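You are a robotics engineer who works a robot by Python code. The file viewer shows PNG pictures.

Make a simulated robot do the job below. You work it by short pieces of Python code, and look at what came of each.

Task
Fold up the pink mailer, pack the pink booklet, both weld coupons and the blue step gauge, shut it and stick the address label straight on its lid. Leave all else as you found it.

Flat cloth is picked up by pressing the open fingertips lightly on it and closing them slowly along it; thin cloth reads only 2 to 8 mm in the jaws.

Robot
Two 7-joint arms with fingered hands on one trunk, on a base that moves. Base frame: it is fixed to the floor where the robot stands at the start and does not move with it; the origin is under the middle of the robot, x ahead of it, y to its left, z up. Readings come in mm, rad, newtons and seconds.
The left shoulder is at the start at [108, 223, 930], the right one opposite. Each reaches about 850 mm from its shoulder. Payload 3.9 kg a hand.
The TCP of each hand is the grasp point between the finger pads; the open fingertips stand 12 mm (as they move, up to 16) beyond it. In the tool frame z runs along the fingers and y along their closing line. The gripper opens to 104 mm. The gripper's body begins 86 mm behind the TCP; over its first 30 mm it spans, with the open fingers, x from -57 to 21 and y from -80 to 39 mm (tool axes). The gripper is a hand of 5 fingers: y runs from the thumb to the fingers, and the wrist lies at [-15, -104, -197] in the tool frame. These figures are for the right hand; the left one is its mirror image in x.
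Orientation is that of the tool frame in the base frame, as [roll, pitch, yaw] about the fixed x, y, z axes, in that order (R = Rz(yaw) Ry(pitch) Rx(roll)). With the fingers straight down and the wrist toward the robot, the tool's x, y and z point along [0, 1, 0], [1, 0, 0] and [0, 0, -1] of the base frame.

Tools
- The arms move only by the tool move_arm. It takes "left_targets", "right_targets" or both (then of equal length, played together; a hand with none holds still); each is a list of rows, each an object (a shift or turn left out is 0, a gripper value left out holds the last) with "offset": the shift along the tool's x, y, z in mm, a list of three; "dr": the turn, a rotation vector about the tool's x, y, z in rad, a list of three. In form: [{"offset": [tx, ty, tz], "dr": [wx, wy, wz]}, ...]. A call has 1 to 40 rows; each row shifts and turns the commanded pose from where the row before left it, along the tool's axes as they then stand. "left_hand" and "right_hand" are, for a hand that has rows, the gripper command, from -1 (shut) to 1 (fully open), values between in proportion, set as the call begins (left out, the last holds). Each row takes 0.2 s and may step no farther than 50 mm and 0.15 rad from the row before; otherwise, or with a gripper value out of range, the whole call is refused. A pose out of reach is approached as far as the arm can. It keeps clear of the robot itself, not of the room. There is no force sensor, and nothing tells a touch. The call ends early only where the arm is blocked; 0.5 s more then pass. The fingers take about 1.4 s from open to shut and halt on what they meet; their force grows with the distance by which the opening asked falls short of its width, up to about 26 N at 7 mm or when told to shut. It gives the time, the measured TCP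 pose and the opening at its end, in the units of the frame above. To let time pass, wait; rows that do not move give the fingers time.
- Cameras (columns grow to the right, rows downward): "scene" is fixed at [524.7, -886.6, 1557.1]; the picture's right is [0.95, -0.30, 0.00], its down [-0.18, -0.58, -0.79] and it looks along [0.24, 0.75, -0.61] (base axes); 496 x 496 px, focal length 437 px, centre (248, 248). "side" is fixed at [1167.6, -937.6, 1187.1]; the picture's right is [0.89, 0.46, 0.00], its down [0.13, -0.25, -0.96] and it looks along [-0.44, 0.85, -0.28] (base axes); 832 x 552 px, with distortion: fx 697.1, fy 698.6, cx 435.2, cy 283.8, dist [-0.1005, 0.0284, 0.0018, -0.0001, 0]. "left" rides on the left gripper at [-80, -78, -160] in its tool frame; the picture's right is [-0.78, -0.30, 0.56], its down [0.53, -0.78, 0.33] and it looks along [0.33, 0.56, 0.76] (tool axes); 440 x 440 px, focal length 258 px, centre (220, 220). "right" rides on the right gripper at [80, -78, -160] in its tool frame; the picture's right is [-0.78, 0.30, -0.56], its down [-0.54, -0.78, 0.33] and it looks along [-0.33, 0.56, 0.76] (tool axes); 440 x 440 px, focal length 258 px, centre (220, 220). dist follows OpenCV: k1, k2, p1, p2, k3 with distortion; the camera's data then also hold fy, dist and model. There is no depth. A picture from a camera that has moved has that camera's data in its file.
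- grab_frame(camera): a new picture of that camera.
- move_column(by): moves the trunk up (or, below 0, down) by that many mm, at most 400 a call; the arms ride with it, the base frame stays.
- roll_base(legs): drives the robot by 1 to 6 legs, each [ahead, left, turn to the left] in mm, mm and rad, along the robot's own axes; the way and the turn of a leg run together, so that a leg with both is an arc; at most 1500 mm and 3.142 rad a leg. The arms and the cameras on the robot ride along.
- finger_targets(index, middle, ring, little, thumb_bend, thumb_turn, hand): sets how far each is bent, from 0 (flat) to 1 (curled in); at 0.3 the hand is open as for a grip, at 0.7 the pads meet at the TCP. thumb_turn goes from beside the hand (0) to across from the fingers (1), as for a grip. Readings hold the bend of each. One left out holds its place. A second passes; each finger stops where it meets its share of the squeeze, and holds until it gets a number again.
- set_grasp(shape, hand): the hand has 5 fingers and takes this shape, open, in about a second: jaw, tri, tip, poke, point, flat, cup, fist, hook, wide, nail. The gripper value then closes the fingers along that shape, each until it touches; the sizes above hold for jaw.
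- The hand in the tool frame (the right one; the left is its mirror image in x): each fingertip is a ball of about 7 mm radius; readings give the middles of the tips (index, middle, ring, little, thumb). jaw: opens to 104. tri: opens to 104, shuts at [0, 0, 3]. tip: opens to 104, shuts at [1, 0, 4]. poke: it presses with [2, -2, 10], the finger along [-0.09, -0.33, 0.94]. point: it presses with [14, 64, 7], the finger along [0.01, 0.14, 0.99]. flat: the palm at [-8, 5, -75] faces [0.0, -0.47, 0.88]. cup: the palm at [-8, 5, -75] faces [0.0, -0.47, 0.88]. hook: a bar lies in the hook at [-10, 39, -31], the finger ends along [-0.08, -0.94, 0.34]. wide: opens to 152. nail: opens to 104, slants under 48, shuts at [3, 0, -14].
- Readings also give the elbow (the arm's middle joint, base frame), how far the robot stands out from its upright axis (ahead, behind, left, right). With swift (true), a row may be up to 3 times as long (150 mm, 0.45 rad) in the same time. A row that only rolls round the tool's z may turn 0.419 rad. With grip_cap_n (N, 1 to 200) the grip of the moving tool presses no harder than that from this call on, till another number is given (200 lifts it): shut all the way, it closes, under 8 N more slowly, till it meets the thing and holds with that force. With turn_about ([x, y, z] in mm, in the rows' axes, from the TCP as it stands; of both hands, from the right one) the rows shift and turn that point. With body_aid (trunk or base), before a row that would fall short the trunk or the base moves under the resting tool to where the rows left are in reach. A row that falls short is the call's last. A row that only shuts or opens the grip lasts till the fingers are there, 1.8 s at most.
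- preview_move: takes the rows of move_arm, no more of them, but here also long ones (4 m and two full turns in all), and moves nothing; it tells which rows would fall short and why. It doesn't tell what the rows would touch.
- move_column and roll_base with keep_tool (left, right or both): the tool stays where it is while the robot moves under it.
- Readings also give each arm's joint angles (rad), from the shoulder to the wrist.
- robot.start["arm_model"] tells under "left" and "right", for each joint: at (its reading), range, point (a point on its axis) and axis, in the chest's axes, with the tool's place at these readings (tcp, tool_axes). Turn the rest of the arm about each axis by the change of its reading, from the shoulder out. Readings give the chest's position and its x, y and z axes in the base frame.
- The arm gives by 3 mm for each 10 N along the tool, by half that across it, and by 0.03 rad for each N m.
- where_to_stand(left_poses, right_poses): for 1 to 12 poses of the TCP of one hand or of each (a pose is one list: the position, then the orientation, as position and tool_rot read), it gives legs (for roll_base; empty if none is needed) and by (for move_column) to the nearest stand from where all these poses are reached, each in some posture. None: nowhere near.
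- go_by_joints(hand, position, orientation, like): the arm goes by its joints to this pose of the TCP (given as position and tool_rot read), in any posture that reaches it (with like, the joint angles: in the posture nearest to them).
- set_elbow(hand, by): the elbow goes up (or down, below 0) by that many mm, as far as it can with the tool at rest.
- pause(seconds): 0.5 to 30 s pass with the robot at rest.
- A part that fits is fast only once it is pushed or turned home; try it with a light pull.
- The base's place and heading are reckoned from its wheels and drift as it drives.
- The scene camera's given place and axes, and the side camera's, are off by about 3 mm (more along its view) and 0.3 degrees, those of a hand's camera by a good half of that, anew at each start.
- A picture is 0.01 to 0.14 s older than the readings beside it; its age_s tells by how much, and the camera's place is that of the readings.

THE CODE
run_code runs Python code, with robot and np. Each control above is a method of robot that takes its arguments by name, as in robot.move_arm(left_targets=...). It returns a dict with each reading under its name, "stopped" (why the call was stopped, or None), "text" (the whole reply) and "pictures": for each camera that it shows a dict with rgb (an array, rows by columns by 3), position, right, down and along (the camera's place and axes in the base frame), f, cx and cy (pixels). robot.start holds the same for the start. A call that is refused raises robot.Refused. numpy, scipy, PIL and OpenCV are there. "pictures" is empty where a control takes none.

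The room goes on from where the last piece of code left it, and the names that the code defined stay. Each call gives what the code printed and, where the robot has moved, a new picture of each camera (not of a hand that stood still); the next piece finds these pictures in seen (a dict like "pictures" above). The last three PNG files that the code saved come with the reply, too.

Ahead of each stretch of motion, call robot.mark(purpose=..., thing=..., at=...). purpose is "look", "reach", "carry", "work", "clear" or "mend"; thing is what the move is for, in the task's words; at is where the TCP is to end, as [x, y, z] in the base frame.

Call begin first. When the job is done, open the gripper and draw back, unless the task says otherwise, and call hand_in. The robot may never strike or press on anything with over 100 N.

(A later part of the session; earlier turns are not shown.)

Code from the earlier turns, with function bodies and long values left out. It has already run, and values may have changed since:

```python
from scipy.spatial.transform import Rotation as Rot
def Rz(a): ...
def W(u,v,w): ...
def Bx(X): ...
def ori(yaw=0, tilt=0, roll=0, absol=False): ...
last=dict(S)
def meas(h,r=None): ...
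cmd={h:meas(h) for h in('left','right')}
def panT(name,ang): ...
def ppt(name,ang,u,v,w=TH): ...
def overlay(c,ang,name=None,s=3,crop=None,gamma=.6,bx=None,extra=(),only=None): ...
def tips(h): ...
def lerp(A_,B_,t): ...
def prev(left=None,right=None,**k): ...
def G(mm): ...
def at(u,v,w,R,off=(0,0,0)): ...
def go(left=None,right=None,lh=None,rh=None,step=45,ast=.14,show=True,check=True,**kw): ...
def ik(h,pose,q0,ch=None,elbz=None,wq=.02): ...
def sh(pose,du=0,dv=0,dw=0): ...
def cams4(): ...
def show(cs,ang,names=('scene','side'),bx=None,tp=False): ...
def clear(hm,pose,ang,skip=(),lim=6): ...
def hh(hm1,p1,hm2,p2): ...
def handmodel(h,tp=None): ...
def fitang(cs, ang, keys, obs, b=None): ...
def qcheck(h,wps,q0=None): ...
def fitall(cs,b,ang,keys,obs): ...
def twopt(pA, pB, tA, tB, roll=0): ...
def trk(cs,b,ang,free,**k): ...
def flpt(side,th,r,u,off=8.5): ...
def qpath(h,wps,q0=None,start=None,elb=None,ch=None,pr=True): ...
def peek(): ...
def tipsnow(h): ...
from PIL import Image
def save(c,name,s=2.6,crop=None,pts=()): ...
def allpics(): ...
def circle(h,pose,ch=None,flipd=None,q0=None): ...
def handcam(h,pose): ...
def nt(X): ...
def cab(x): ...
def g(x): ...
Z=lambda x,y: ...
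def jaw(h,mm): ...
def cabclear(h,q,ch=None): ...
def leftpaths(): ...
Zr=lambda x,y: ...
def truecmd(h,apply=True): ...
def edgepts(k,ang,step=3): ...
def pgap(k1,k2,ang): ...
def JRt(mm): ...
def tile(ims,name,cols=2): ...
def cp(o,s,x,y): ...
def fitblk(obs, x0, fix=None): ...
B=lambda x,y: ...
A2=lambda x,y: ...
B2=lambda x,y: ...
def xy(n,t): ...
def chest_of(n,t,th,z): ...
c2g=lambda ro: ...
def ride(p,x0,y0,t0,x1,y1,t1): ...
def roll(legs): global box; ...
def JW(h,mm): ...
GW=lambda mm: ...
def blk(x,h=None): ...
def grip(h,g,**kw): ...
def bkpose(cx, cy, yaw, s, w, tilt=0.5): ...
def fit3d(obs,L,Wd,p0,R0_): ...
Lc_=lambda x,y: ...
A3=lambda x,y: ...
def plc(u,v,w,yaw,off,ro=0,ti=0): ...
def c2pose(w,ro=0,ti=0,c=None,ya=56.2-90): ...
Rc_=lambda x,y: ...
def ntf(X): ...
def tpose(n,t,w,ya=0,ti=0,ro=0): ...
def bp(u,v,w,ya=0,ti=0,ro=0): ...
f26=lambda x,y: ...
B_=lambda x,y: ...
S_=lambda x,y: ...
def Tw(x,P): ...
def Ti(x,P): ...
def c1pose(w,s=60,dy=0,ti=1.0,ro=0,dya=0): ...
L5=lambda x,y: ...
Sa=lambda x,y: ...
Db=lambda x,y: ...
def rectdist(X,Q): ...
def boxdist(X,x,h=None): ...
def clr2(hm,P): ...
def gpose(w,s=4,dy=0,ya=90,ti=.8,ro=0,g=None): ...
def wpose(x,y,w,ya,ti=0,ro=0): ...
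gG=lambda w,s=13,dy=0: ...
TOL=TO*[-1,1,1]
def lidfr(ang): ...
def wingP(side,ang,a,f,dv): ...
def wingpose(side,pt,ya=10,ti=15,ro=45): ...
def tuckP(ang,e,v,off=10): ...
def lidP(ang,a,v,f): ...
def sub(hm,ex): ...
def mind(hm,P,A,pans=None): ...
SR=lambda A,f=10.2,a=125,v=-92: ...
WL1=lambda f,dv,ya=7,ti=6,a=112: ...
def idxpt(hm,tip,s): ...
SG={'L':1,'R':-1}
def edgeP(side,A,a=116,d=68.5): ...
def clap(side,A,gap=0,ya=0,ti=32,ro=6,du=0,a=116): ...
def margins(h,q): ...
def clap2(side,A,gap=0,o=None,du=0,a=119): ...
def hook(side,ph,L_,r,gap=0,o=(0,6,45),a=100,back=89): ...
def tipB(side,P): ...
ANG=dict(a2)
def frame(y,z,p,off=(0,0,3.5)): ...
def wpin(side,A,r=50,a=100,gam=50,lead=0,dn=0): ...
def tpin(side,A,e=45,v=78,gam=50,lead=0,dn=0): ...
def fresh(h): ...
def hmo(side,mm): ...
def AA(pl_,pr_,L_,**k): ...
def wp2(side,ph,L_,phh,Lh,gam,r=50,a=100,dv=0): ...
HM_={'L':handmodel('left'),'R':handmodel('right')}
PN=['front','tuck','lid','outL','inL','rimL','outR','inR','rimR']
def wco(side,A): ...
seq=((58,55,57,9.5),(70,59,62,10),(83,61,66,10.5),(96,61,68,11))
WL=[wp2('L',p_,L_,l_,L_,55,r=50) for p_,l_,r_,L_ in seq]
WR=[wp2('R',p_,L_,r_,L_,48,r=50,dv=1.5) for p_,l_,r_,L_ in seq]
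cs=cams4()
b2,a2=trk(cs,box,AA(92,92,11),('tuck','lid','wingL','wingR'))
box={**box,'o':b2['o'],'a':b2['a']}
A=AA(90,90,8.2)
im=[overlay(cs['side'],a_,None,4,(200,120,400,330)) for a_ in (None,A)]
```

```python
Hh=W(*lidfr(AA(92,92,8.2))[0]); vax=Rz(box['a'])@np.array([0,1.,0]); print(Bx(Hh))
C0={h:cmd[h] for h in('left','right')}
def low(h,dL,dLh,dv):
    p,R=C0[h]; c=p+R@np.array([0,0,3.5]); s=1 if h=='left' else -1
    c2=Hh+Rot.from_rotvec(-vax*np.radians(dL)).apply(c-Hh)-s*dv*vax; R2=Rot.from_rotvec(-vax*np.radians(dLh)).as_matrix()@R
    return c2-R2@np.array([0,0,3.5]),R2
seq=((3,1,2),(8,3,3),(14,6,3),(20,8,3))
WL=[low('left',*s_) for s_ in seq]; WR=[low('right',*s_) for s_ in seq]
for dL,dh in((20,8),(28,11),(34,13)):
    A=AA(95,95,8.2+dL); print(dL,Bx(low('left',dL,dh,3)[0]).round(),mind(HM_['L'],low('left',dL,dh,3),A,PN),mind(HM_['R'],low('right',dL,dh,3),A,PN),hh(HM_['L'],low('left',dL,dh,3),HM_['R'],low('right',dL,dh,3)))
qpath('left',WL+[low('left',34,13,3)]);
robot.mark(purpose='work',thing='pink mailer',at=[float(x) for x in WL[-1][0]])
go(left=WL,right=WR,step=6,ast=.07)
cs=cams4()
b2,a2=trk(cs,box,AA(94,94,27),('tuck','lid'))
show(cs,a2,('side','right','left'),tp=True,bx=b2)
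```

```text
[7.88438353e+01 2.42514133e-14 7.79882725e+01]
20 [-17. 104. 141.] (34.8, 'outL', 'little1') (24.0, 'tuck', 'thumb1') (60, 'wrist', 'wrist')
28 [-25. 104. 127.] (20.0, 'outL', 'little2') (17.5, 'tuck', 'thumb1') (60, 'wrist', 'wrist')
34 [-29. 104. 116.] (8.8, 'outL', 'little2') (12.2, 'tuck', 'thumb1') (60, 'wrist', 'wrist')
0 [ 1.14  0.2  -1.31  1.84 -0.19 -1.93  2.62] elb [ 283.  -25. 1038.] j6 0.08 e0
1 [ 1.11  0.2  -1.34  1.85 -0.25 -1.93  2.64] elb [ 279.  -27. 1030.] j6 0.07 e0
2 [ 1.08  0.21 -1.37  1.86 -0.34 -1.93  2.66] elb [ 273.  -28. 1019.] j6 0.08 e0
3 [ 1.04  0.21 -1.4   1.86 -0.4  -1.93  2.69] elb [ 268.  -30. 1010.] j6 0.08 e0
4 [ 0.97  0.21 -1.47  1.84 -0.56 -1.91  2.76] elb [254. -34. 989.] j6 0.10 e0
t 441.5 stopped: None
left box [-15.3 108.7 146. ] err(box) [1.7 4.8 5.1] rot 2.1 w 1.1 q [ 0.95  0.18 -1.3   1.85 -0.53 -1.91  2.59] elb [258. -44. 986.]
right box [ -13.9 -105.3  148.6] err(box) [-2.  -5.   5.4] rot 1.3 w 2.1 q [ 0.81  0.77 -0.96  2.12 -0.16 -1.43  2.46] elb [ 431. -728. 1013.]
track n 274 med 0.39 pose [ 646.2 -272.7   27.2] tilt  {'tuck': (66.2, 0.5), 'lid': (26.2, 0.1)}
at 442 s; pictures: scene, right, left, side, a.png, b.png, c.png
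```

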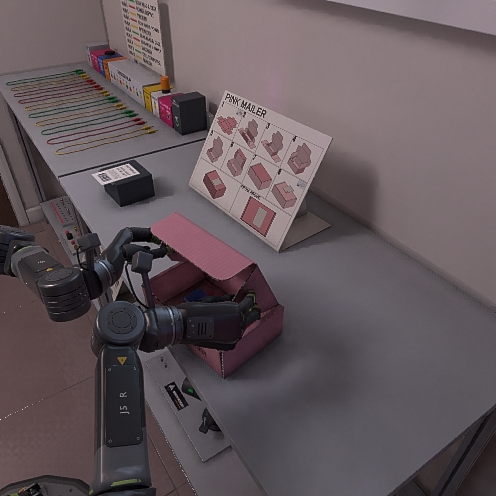

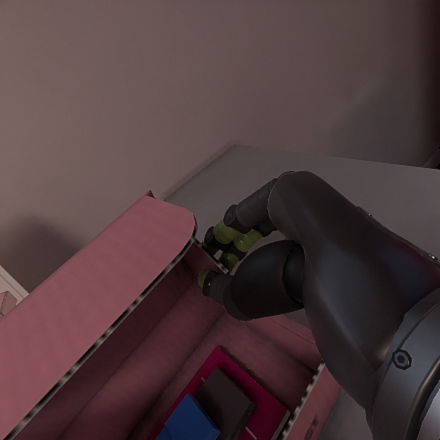

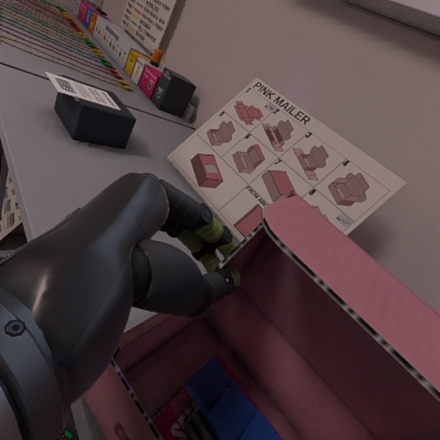

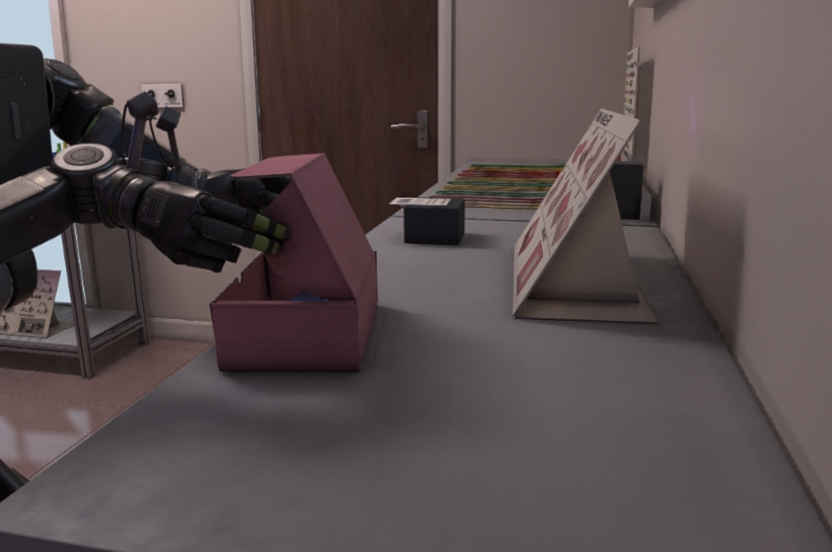

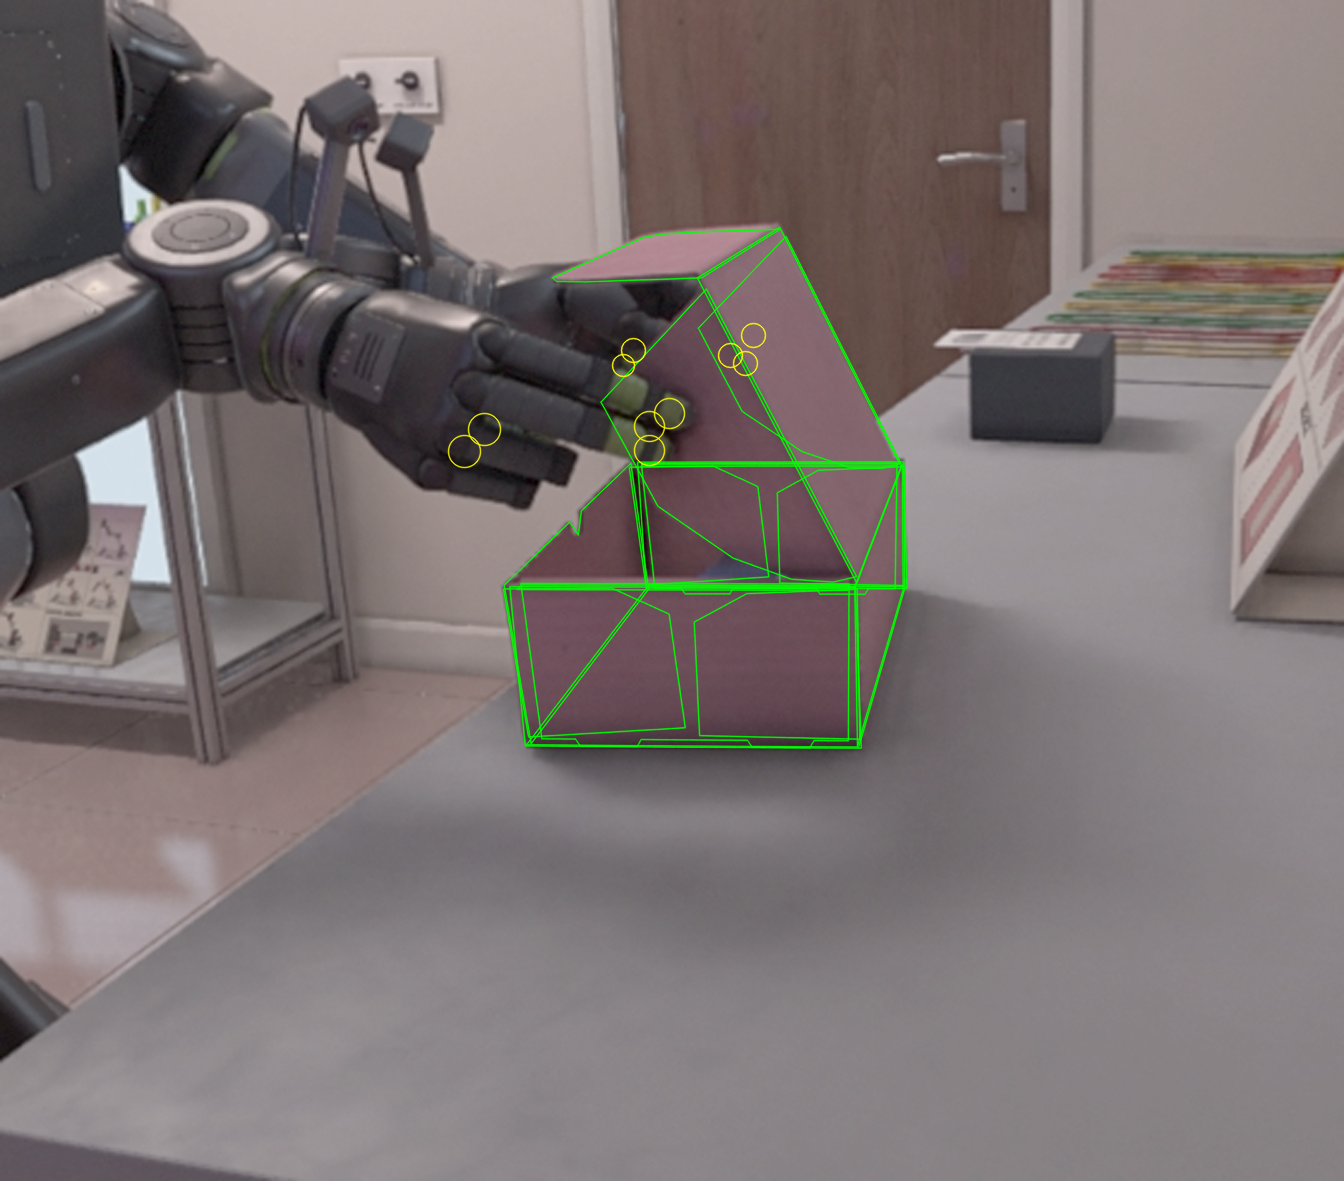

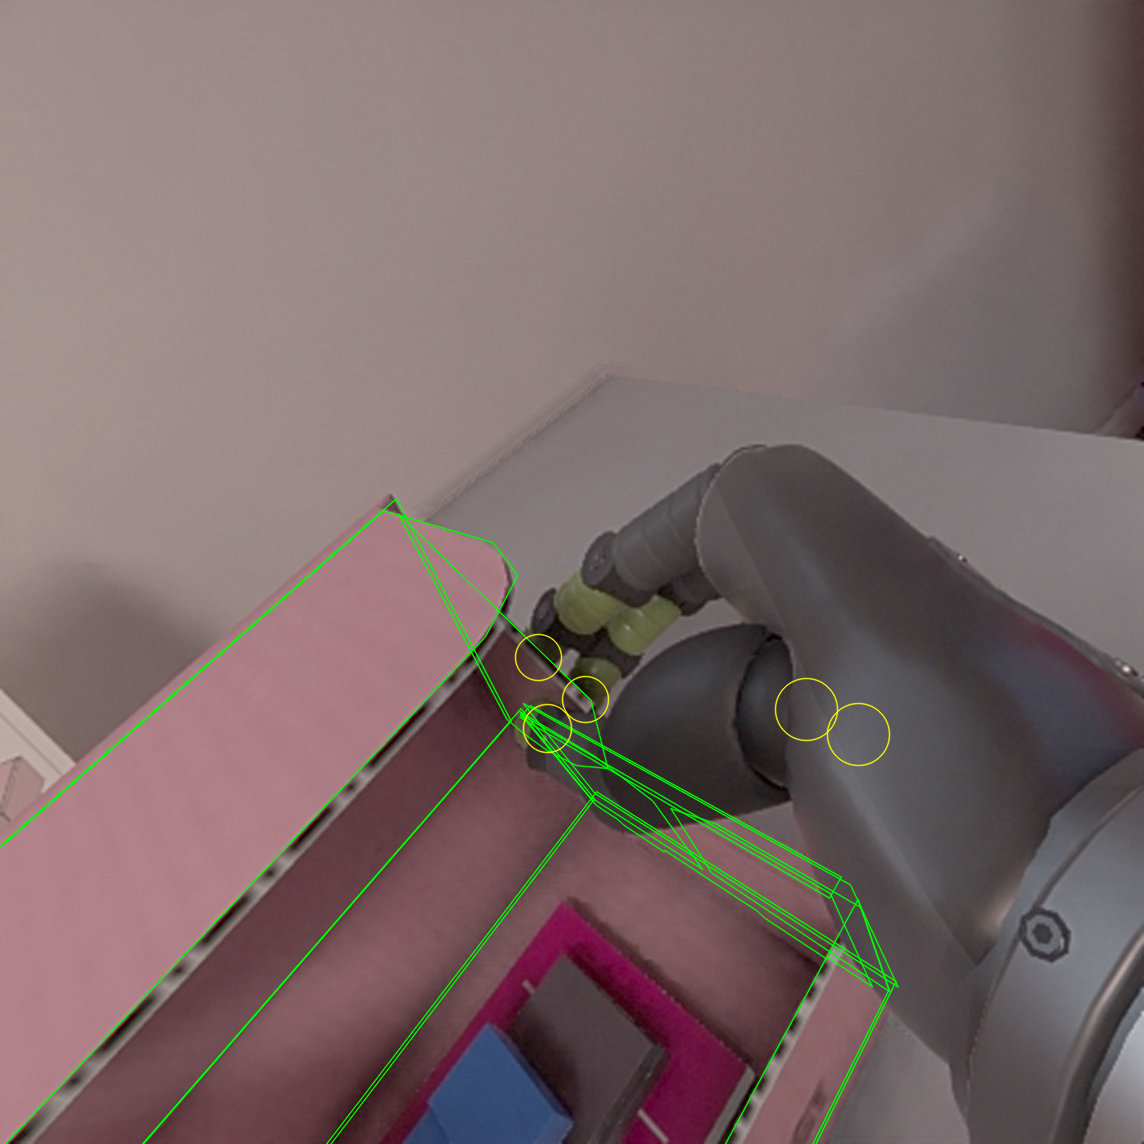

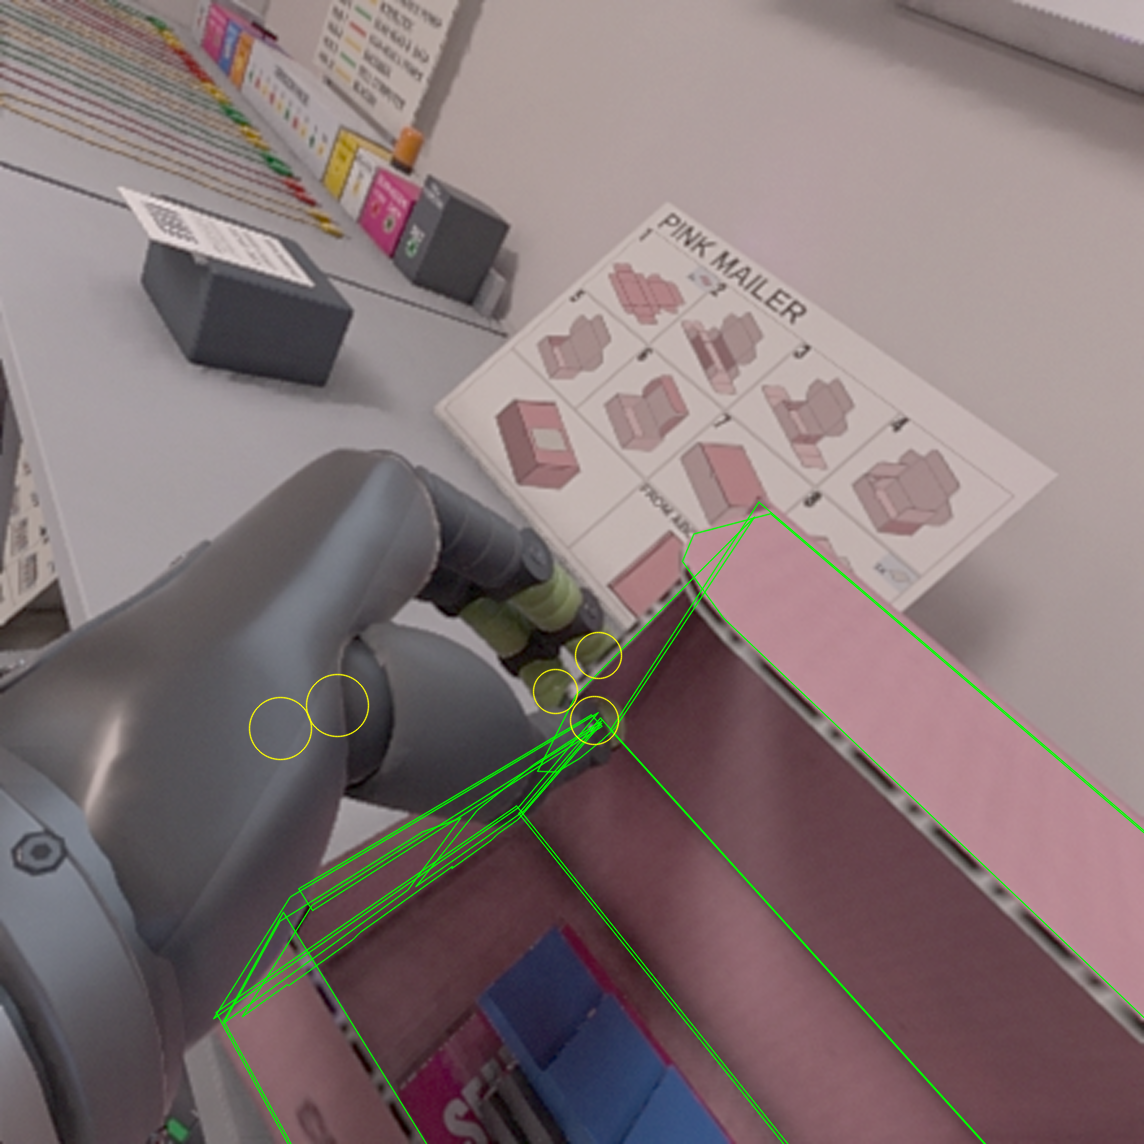

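```python
seq=((27,10.5,3),(32,12,2.5),(36,13,2.5))
WL=[low('left',*s_) for s_ in seq]; WR=[low('right',*s_) for s_ in seq]
robot.mark(purpose='work',thing='pink mailer',at=[float(x) for x in WL[-1][0]])
go(left=WL,right=WR,step=6,ast=.07)
cs=cams4()
b2,a2=trk(cs,box,AA(94,94,42),('tuck','lid'))
show(cs,a2,('side','right','left'),tp=True,bx=b2)
```

```text
t 443.3 stopped: None
left box [-31.  106.6 117.5] err(box) [-0.5  2.1  4.8] rot 1.9 w 1.8 q [ 0.74  0.16 -1.24  1.82 -0.81 -1.78  2.57] elb [218. -62. 934.]
right box [ -30.1 -105.3  121.7] err(box) [-3.9 -4.5  5.4] rot 1.3 w 1.1 q [ 0.69  0.79 -0.99  2.13 -0.37 -1.36  2.59] elb [ 408. -742.  998.]
track n 257 med 0.45 pose [ 647.2 -274.1   27.4] tilt  {'tuck': (65.2, 0.6), 'lid': (42.1, 0.3)}
at 443 s; pictures: scene, right, left, side, a.png, b.png, c.png
```

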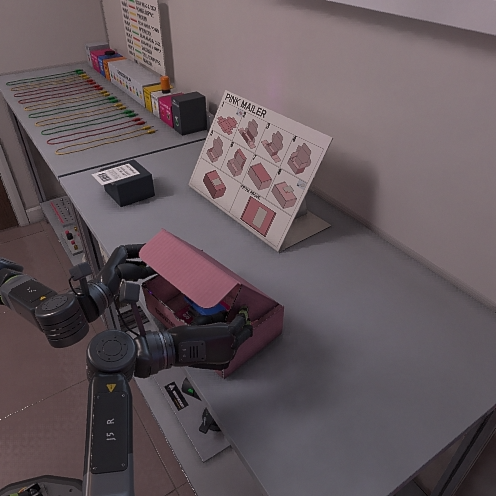

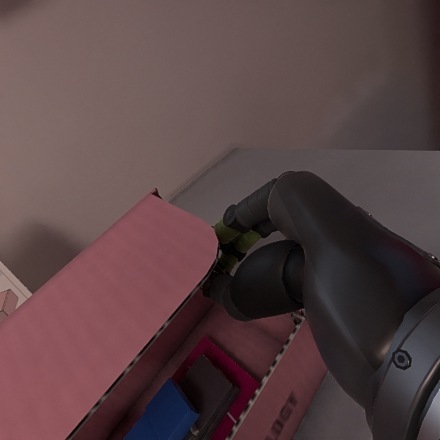

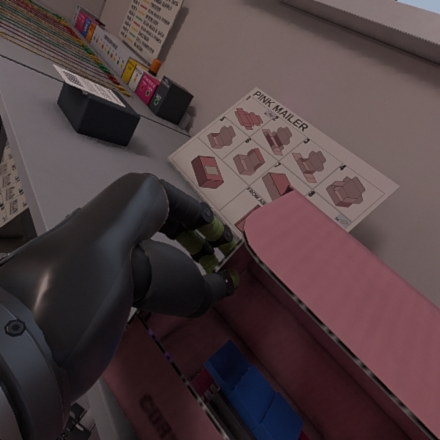

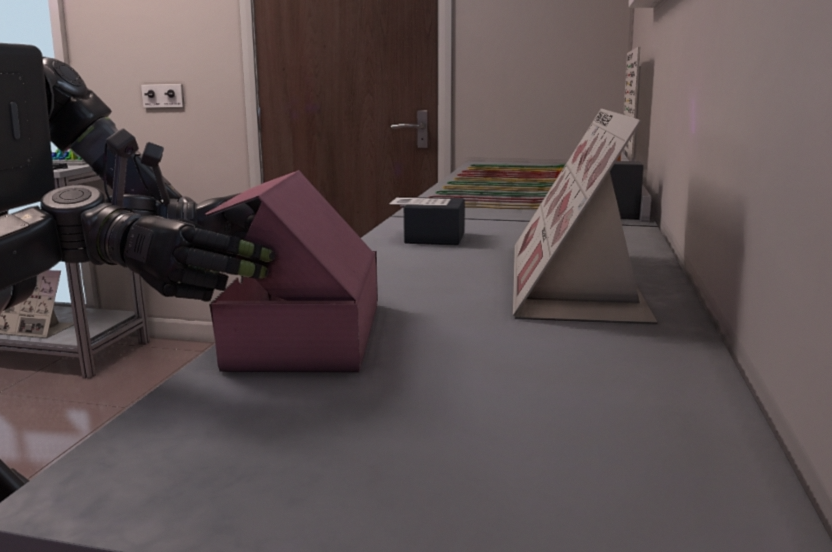

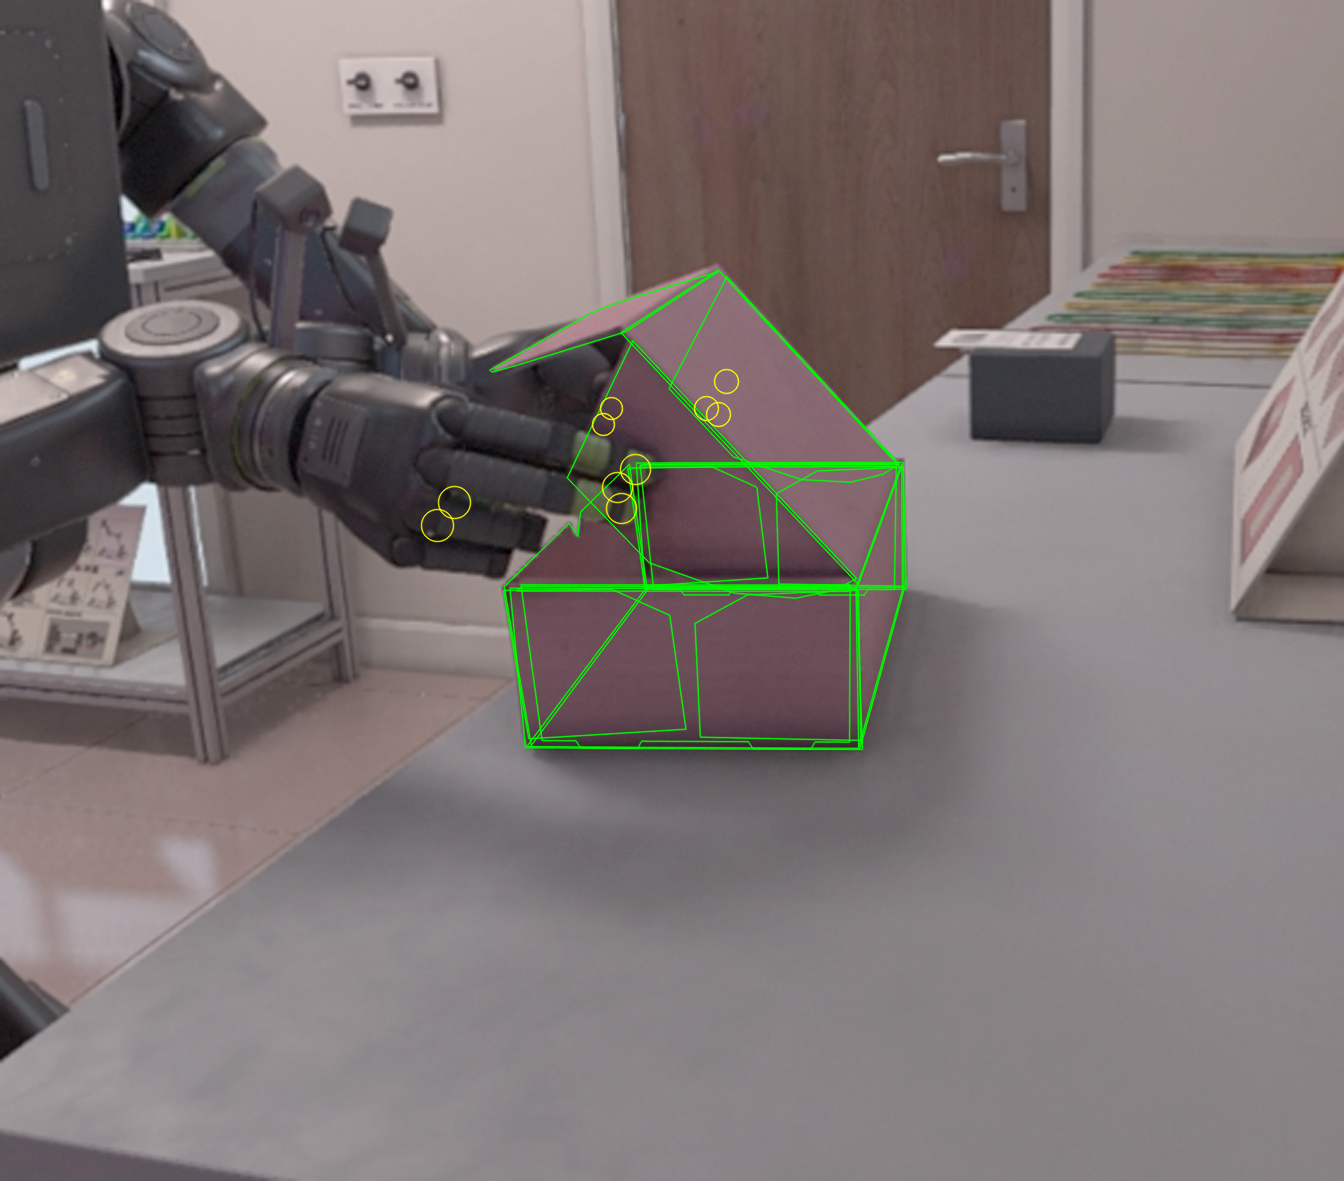

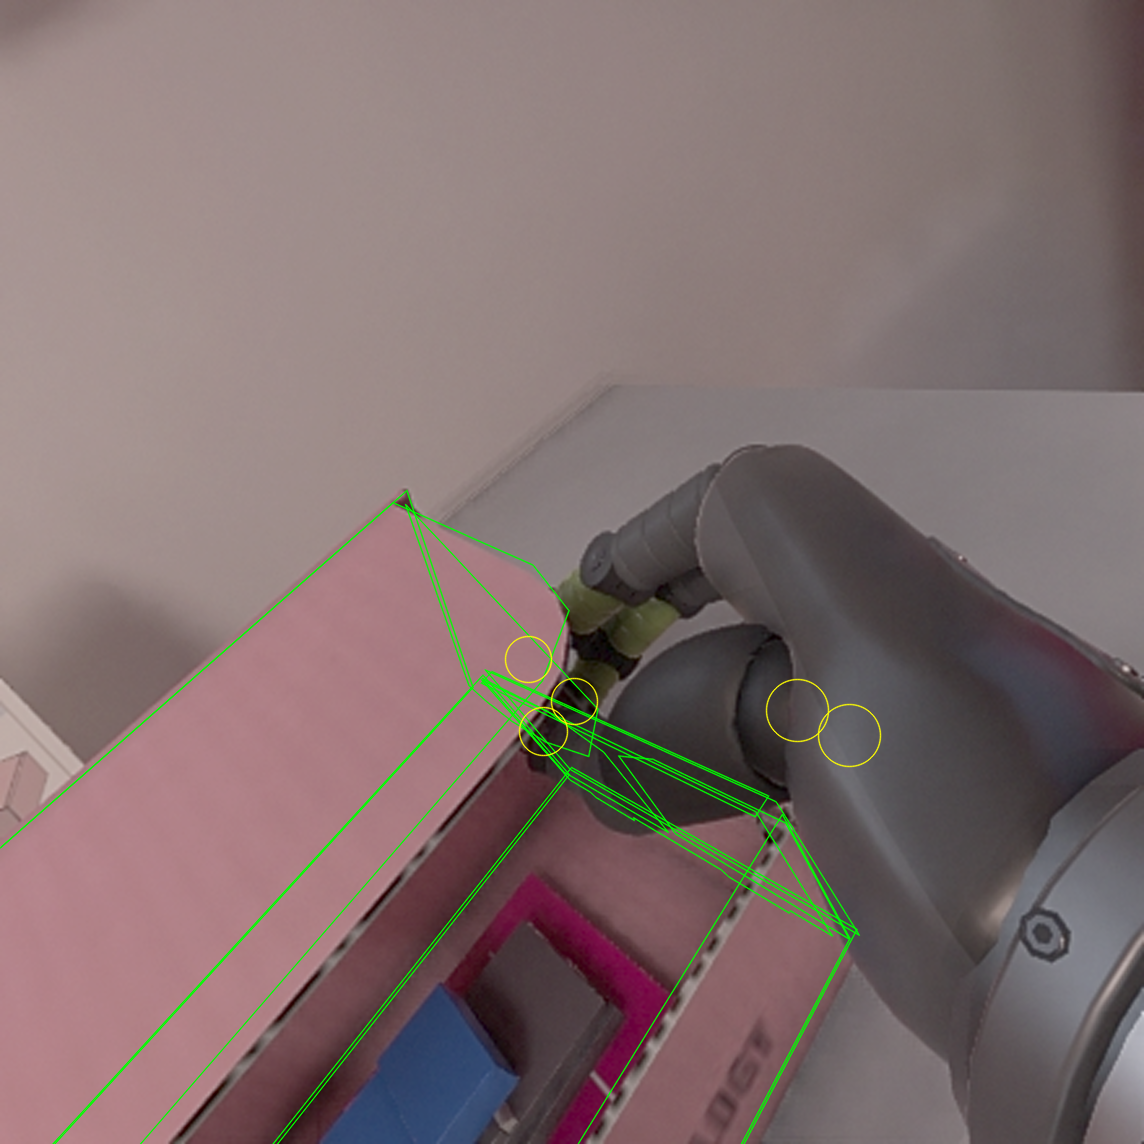

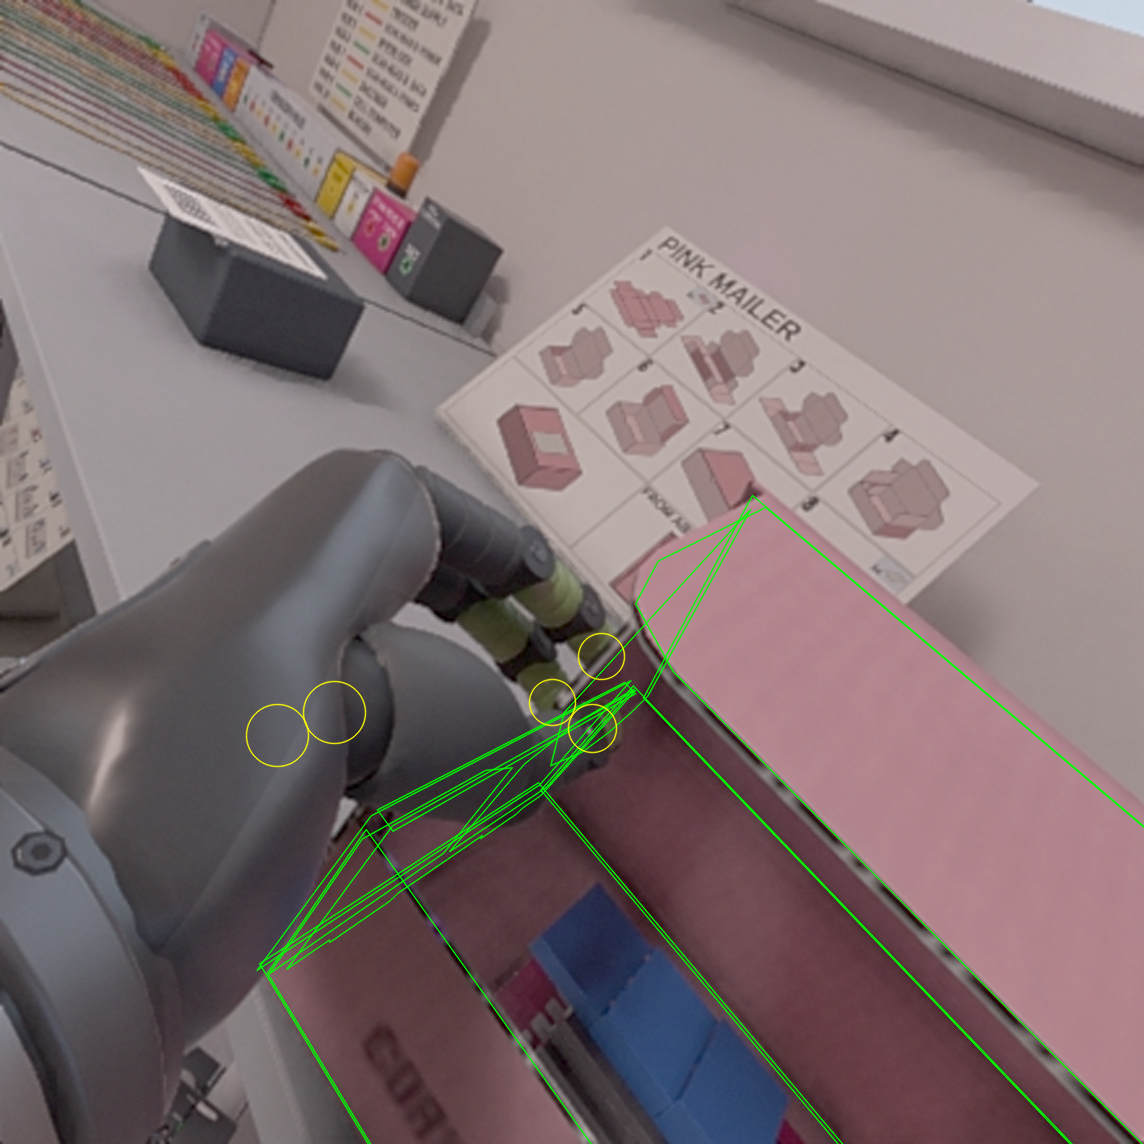

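```python
box={**box,'o':b2['o'],'a':b2['a']}; ANG.update(tuck=67,lid=42,wingL=90,wingR=90)
print('corners n',[round(ntf(W(u,v,0))[0]) for u in(-78,78) for v in(-121,121)])
OP=84; hmJ=hmo('L',OP)
def tipsat(mm):
    f=mm/104; TCl=np.array([[-6,7,4],[11,7,4],*TOL[2:4],[0,-8,3]],float); tp=TCl+(np.array(TOL)-TCl)*f; tp[[0,1,4],2]+=4*f*(1-f)*4; return tp
TJ=tipsat(OP); print(TJ.round(1))
def jig(L_,tau,e=44,v=0,gf=0,gt=0,tp=None):
    tp=TJ if tp is None else tp
    A=AA(90,90,L_,tuck=tau); th=tuckP(A,e,v,9.5+gt); o,ea,en=lidfr(A)
    f=lambda ti:((Bx(at(*th,ori(0,ti,0),tp[4])[0]+ori(0,ti,0)@tp[0])-o)@en)+8.5+gf
    from scipy.optimize import brentq
    ti=brentq(f,-50,40); return at(*th,ori(0,ti,0),tp[4]),ti
for L_,tau in((42,67),(44,80),(48,95),(52,104),(60,104),(68,104)):
    P,ti=jig(L_,tau); A=AA(90,90,L_,tuck=tau); X=Bx(P[0]+TJ@P[1].T); o,ea,en=lidfr(A)
    q,e,el=ik('left',P,np.array([1.3,.7,-1.4,1.6,0.5,-.8,1.0]))
    print(L_,tau,round(ti),X[4].round(),'a_f',((X[0]-o)@ea).round(),clear(sub(hmJ,['thumb3','index3','middle3']) if False else hmJ,P,A,lim=12),q.round(2),e.round(),el.round(),'tip',ppt('tuck',A,379,0,0).round())
```

```text
corners n [494, 446, 647, 599]
[[ -7.8  48.2   6.2]
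 [ 10.5  48.2   6.7]
 [ 25.   -7.2 -56.5]
 [ 36.   -8.3 -62.4]
 [ -0.4 -48.8   5.2]]
42 67 -21 [-66.   0. 189.] a_f 93.0 {'lid': (-0.1, 'middle3'), 'tuck': (-0.5, 'thumb3')} [ 1.68 -0.15 -1.32  0.83  1.22 -1.66  1.06] 0.0 [ 346. -127. 1211.] tip [-90.   0. 172.]
44 80 -15 [-67.   0. 174.] a_f 87.0 {'lid': (-0.1, 'middle3'), 'tuck': (-0.5, 'thumb3')} [ 1.64 -0.11 -1.33  0.98  1.12 -1.64  1.15] 0.0 [ 345. -112. 1199.] tip [-86.   0. 151.]
48 95 -9 [-67.   0. 153.] a_f 77.0 {'lid': (-0.1, 'middle3'), 'tuck': (-0.5, 'thumb3')} [ 1.59 -0.07 -1.34  1.12  0.99 -1.63  1.23] 0.0 [ 342. -100. 1182.] tip [-78.   0. 126.]
52 104 -5 [-67.   0. 138.] a_f 70.0 {'lid': (-0.1, 'middle3'), 'tuck': (-0.5, 'thumb3')} [ 1.55 -0.05 -1.35  1.2   0.9  -1.62  1.28] 0.0 [ 341.  -94. 1169.] tip [-71.   0. 109.]
60 104 3 [-74.  -0. 117.] a_f 70.0 {'lid': (-0.1, 'middle3'), 'tuck': (-0.5, 'thumb3')} [ 1.49 -0.02 -1.37  1.36  0.72 -1.64  1.39] 0.0 [ 337.  -85. 1147.] tip [-74.   0.  88.]
68 104 11 [-78.  -0.  96.] a_f 70.0 {'front': (11.1, 'thumb3'), 'lid': (-0.1, 'middle3'), 'tuck': (-0.5, 'thumb3')} [ 1.42 -0.01 -1.4   1.48  0.52 -1.67  1.46] 0.0 [ 332.  -82. 1123.] tip [-74.   0.  67.]
at 443 s; pictures: none, as the robot has not moved
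```

```python
A=AA(90,90,42,tuck=67)
relL=sh(cmd['left'],0,4,3); relR=sh(cmd['right'],-2,-7,2)
J0,_=jig(42,67,gt=1); Jp=sh(jig(42,67,gt=8,gf=8)[0],0,8,18)
L1=sh(relL,-38,0,8); L2=sh(lerp(L1,Jp,.12),0,0,0); L2=(sh(L1,-18,55,22)[0],L2[1]); L3=(W(-70,125,245),lerp(L1,Jp,.62)[1]); L4=(W(-28,45,232),lerp(L1,Jp,.93)[1])
wl=[relL,L1,L2,L3,L4,Jp,J0]
def scan(side,wps,hms,A,other=None,start=None,lim=14,n=3):
    h={'L':'left','R':'right'}[side]; cur=start or cmd[h]
    for w,hm in zip(wps,hms):
        for s_ in np.arange(1,n+1)/n:
            P=lerp(cur,w,s_); print(Bx(P[0]).round(),clear(hm,P,A,lim=lim,skip=('btL','btR','ftL','ftR','rimL','rimR')),hh(hm,P,*other) if other else '',clr2(hm,P)['card'][0])
        cur=w
h26=hmo('L',26)
scan('L',wl,[HM_['L'],h26,h26,hmJ,hmJ,hmJ,hmJ],A,(HM_['R'],relR))
qpath('left',wl); prev(left=wl);
```

```text
[-30. 108. 114.] {'front': (10.4, 'little2'), 'outL': (9.7, 'little2'), 'wingL': (-6.1, 'index3')} (70, 'wrist', 'wrist') 311
[-30. 109. 115.] {'front': (12.0, 'little2'), 'outL': (11.4, 'little2'), 'wingL': (-7.5, 'index3')} (71, 'wrist', 'wrist') 311
[-30. 111. 116.] {'front': (13.5, 'little2'), 'outL': (13.0, 'little2'), 'wingL': (-7.6, 'index3')} (72, 'wrist', 'wrist') 312
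[-43. 111. 118.] {'wingL': (5.5, 'index3')} (72, 'wrist', 'wrist') 317
[-56. 111. 121.] {'wingL': (5.5, 'index3')} (74, 'wrist', 'wrist') 329
[-68. 111. 124.] {'wingL': (5.8, 'index3')} (76, 'wrist', 'wrist') 342
[-74. 129. 131.] {} (103, 'wrist', 'wrist') 352
[-80. 147. 138.] {} (130, 'wrist', 'wrist') 361
[-86. 166. 146.] {} (153, 'cam', 'cam') 371
[-81. 152. 179.] {} (153, 'cam', 'cam') 363
[-75. 139. 212.] {} (153, 'thumb3', 'cam') 367
[-70. 125. 245.] {} (143, 'thumb3', 'cam') 371
[-56.  98. 241.] {} (130, 'thumb3', 'cam') 351
[-42.  72. 236.] {} (120, 'thumb3', 'cam') 331
[-28.  45. 232.] {} (113, 'thumb3', 'cam') 311
[-25.  33. 223.] {} (108, 'thumb3', 'cam') 304
[-23.  21. 214.] {} (104, 'thumb3', 'cam') 298
[-20.   8. 205.] {} (102, 'thumb3', 'cam') 292
[-20.   6. 195.] {'lid': (13.1, 'middle3')} (102, 'thumb3', 'thumb1') 287
[-19.   3. 186.] {'lid': (6.5, 'middle3'), 'tuck': (8.6, 'thumb3')} (95, 'thumb3', 'thumb1') 283
[-19.   0. 177.] {'lid': (-0.1, 'middle3'), 'tuck': (0.5, 'thumb3')} (89, 'thumb3', 'thumb1') 278
0 [ 0.74  0.18 -1.23  1.84 -0.77 -1.75  2.56] elb [212. -62. 938.] j6 0.26 e0
1 [ 0.71  0.17 -1.27  1.95 -0.83 -1.84  2.51] elb [205. -68. 930.] j6 0.16 e0
2 [ 0.72  0.37 -1.17  2.26 -0.6  -1.86  2.27] elb [179.  -9. 944.] j6 0.14 e0
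3 [ 1.34  0.3  -0.9   2.    0.65 -2.01  1.7 ] elb [ 284.   11. 1112.] j6 0.00 e0
4 [ 1.53 -0.03 -0.94  1.22  0.83 -1.93  1.15] elb [ 338.  -84. 1170.] j6 0.08 e0
5 [ 1.56 -0.18 -0.97  0.93  0.82 -1.85  1.  ] elb [ 349. -133. 1180.] j6 0.16 e0
6 [ 1.54 -0.22 -0.98  0.82  0.85 -1.8   0.97] elb [ 350. -145. 1173.] j2 0.19 e0
18 rows: every row is in reach
left fingertips at the last pose, as now bent (base frame): [[645.0, -287.0, 1048.0], [631.0, -271.0, 1050.0], [639.0, -251.0, 1119.0], [634.0, -240.0, 1124.0], [625.0, -286.0, 1056.0]]
at 443 s; pictures: scene, side
```

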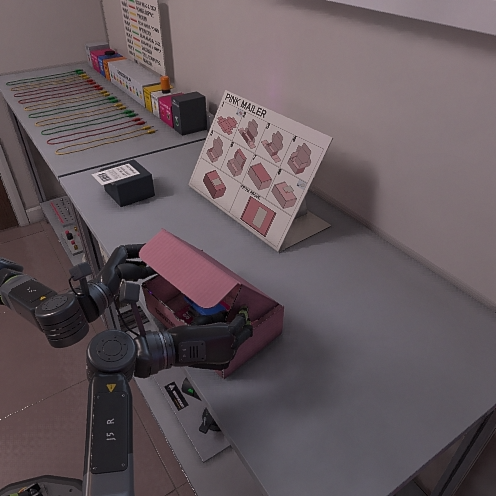

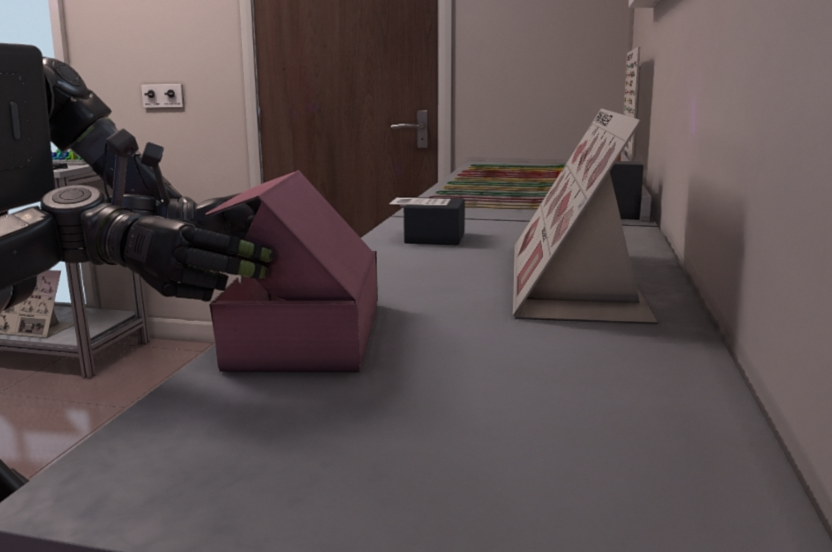

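```python
from scipy.optimize import brentq
def jig(L_,tau,e=44,v=0,gf=0,gt=0,tp=None,ya=-18,ro=-6):
    tp=TJ if tp is None else tp
    A=AA(90,90,L_,tuck=tau); th=tuckP(A,e,v,9.5+gt); o,ea,en=lidfr(A)
    def f(ti):
        R=ori(ya,ti,ro); P=at(*th,R,tp[4]); return ((Bx(P[0]+tp[:2]@R.T)-o)@en).max()+8.5+gf
    ti=brentq(f,-50,40); return at(*th,ori(ya,ti,ro),tp[4]),ti
J0,_=jig(42,67,gt=1,v=6); Jp=sh(jig(42,67,gt=8,gf=8,v=6)[0],0,8,18)
L2=(sh(L1,-14,58,22)[0],Rz(-.2)@lerp(L1,Jp,.10)[1]); L3=(W(-62,130,240),Rz(-.25)@lerp(L1,Jp,.58)[1]); L4=(W(-26,45,230),lerp(L1,Jp,.9)[1])
wl=[relL,L1,L2,L3,L4,Jp,J0]
scan('L',wl[2:],[h26,hmJ,hmJ,hmJ,hmJ],A,(HM_['R'],relR),start=L1)
print(Bx(J0[0]+TJ@J0[1].T).round())
qpath('left',wl+[jig(L_,t_,v=6)[0] for L_,t_ in((48,95),(52,104),(68,104))])
# right
TRc=np.array([8.5,2.5,2.6])
def stop(gap,v=-10,w=52,ya=80,ti=20,ro=10): return at(79+7.5+gap,v,w,ori(ya,ti,ro),TRc)
R1=sh(relR,-38,0,8); S0=stop(10); r26=hmo('R',26)
R2=(sh(R1,-10,-65,20)[0],lerp(R1,S0,.12)[1]); R3=(W(20,-195,135),lerp(R1,S0,.55)[1]); R4=(W(108,-125,100),lerp(R1,S0,.92)[1]); R5=sh(S0,10,-25,14)
wr=[relR,R1,R2,R3,R4,R5,S0]
scan('R',wr,[HM_['R'],r26,r26,r26,HM_['R'],HM_['R'],HM_['R']],A,(hmJ,J0))
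q,_=qpath('right',wr); print(cabclear('right',q)); prev(right=wr);
```

```text
[-73. 130. 131.] {} (118, 'wrist', 'wrist') 349
[-78. 149. 138.] {} (158, 'cam', 'cam') 357
[-82. 169. 146.] {} (191, 'cam', 'cam') 364
[-76. 156. 177.] {} (181, 'thumb3', 'wrist') 351
[-69. 143. 209.] {} (172, 'thumb3', 'cam') 355
[-62. 130. 240.] {} (167, 'thumb3', 'cam') 359
[-50. 102. 237.] {} (150, 'thumb3', 'cam') 342
[-38.  73. 233.] {} (136, 'thumb3', 'cam') 324
[-26.  45. 230.] {} (124, 'thumb3', 'cam') 310
[-25.  30. 223.] {} (116, 'thumb3', 'cam') 306
[-24.  14. 215.] {} (110, 'thumb3', 'cam') 303
[-22.  -1. 208.] {} (98, 'index3', 'index3') 302
[-22.  -4. 198.] {'lid': (13.5, 'index3')} (91, 'index3', 'index3') 297
[-21.  -7. 189.] {'lid': (6.9, 'index3'), 'tuck': (8.5, 'thumb3')} (83, 'index3', 'index3') 293
[-21.  -9. 180.] {'lid': (0.3, 'index3'), 'tuck': (0.5, 'thumb3')} (77, 'index3', 'index3') 289
[[ 18. -32. 161.]
 [ 24. -15. 158.]
 [ -2.  17. 233.]
 [  2.  28. 238.]
 [-66.   6. 189.]]
0 [ 0.74  0.18 -1.23  1.84 -0.77 -1.75  2.56] elb [212. -62. 938.] j6 0.26 e0
1 [ 0.71  0.17 -1.27  1.95 -0.83 -1.84  2.51] elb [205. -68. 930.] j6 0.16 e0
2 [ 0.69  0.55 -1.14  2.33 -0.49 -1.57  2.33] elb [139.  36. 958.] j4 0.18 e0
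3 [ 1.18  0.48 -0.77  2.07  0.77 -1.58  1.33] elb [ 232.   54. 1074.] j6 0.43 e0
4 [ 1.43  0.06 -0.85  1.4   0.84 -1.77  0.95] elb [ 325.  -55. 1137.] j6 0.23 e0
5 [ 1.49 -0.11 -0.89  1.06  0.86 -1.73  0.76] elb [ 344. -111. 1158.] j6 0.28 e0
6 [ 1.48 -0.15 -0.91  0.96  0.88 -1.7   0.72] elb [ 346. -124. 1153.] j2 0.25 e0
7 [ 1.34 -0.06 -0.96  1.26  0.71 -1.62  0.84] elb [ 333.  -96. 1106.] j2 0.34 e0
8 [ 1.29 -0.03 -0.97  1.34  0.64 -1.59  0.88] elb [ 327.  -89. 1090.] j2 0.37 e0
9 [ 1.12  0.06 -1.06  1.62  0.35 -1.49  1.03] elb [ 299.  -70. 1037.] j2 0.46 e0
[ -27. -101.  117.] {'front': (13.6, 'little2'), 'outR': (11.9, 'little1'), 'wingR': (-8.2, 'index3')} (73, 'index3', 'index3') 349
[ -28. -103.  118.] {'outR': (13.7, 'little1'), 'wingR': (-7.6, 'middle3')} (75, 'index3', 'index3') 351
[ -29. -106.  118.] {'wingR': (-5.3, 'middle3')} (77, 'index3', 'index3') 352
[ -41. -106.  121.] {'wingR': (1.9, 'index3')} (76, 'thumb3', 'index3') 357
[ -54. -106.  124.] {'wingR': (1.9, 'index3')} (84, 'thumb3', 'index3') 369
[ -67. -106.  126.] {'wingR': (2.2, 'index3')} (93, 'thumb3', 'index3') 381
[ -70. -127.  133.] {'wingR': (11.2, 'thumb3')} (107, 'thumb3', 'index3') 396
[ -73. -149.  140.] {} (124, 'thumb3', 'index3') 412
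[ -77. -171.  146.] {} (142, 'thumb3', 'index3') 428
[ -44. -179.  143.] {} (138, 'thumb3', 'index3') 407
[ -12. -187.  139.] {} (136, 'index3', 'index3') 384
[  20. -195.  135.] {} (137, 'index3', 'index2') 363
[  49. -172.  123.] {} (122, 'index2', 'index2') 327
[  79. -148.  112.] {} (109, 'index2', 'index2') 284
[ 108. -125.  100.] {} (104, 'index1', 'index2') 242
[110. -97.  89.] {} (90, 'index1', 'middle2') 217
[112. -68.  77.] {} (75, 'palm', 'middle2') 194
[114. -40.  66.] {} (66, 'palm', 'middle2') 173
[111. -31.  61.] {} (62, 'palm', 'middle2') 170
[108. -23.  57.] {} (59, 'palm', 'middle2') 168
[104. -15.  52.] {'back': (10.6, 'thumb2'), 'lid': (10.6, 'thumb2')} (57, 'palm', 'middle2') 166
0 [ 0.69  0.8  -0.99  2.11 -0.34 -1.33  2.57] elb [ 406. -747.  996.] j4 0.40 e0
1 [ 0.65  0.87 -0.99  2.25 -0.35 -1.41  2.59] elb [ 396. -768. 1003.] j4 0.26 e0
2 [ 0.61  1.27 -0.93  2.23 -0.32 -0.88  2.68] elb [ 357. -856. 1091.] j4 0.28 e0
3 [ 0.93  0.95 -0.81  1.23 -0.7   0.73  2.39] elb [ 429. -775. 1064.] j7 0.61 e0
4 [ 1.46  0.28 -0.88  0.13 -1.15  1.46  1.69] elb [ 505. -553. 1146.] j4 0.09 e46
5 [ 1.44  0.14 -1.01  0.13 -1.14  1.41  1.63] elb [ 495. -505. 1138.] j4 0.09 e50
6 [ 1.42  0.11 -1.03  0.13 -1.11  1.4   1.63] elb [ 491. -495. 1131.] j4 0.09 e42
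(335, 423)
24 rows: right hand would fall short: row 18, 19, 20, 21, 22, 23 (row 18: the arm is stretched; short by 16.0 mm and 0.105 rad; the last pose is in reach with the trunk moved by -200.0 mm; with body_aid the robot looks for a place from which the rows are in reach)
right fingertips at the last pose, as now bent (base frame): [[733.0, -231.0, 933.0], [752.0, -230.0, 929.0], [787.0, -253.0, 988.0], [800.0, -252.0, 990.0], [748.0, -246.0, 927.0]]
at 443 s; pictures: scene, side
```

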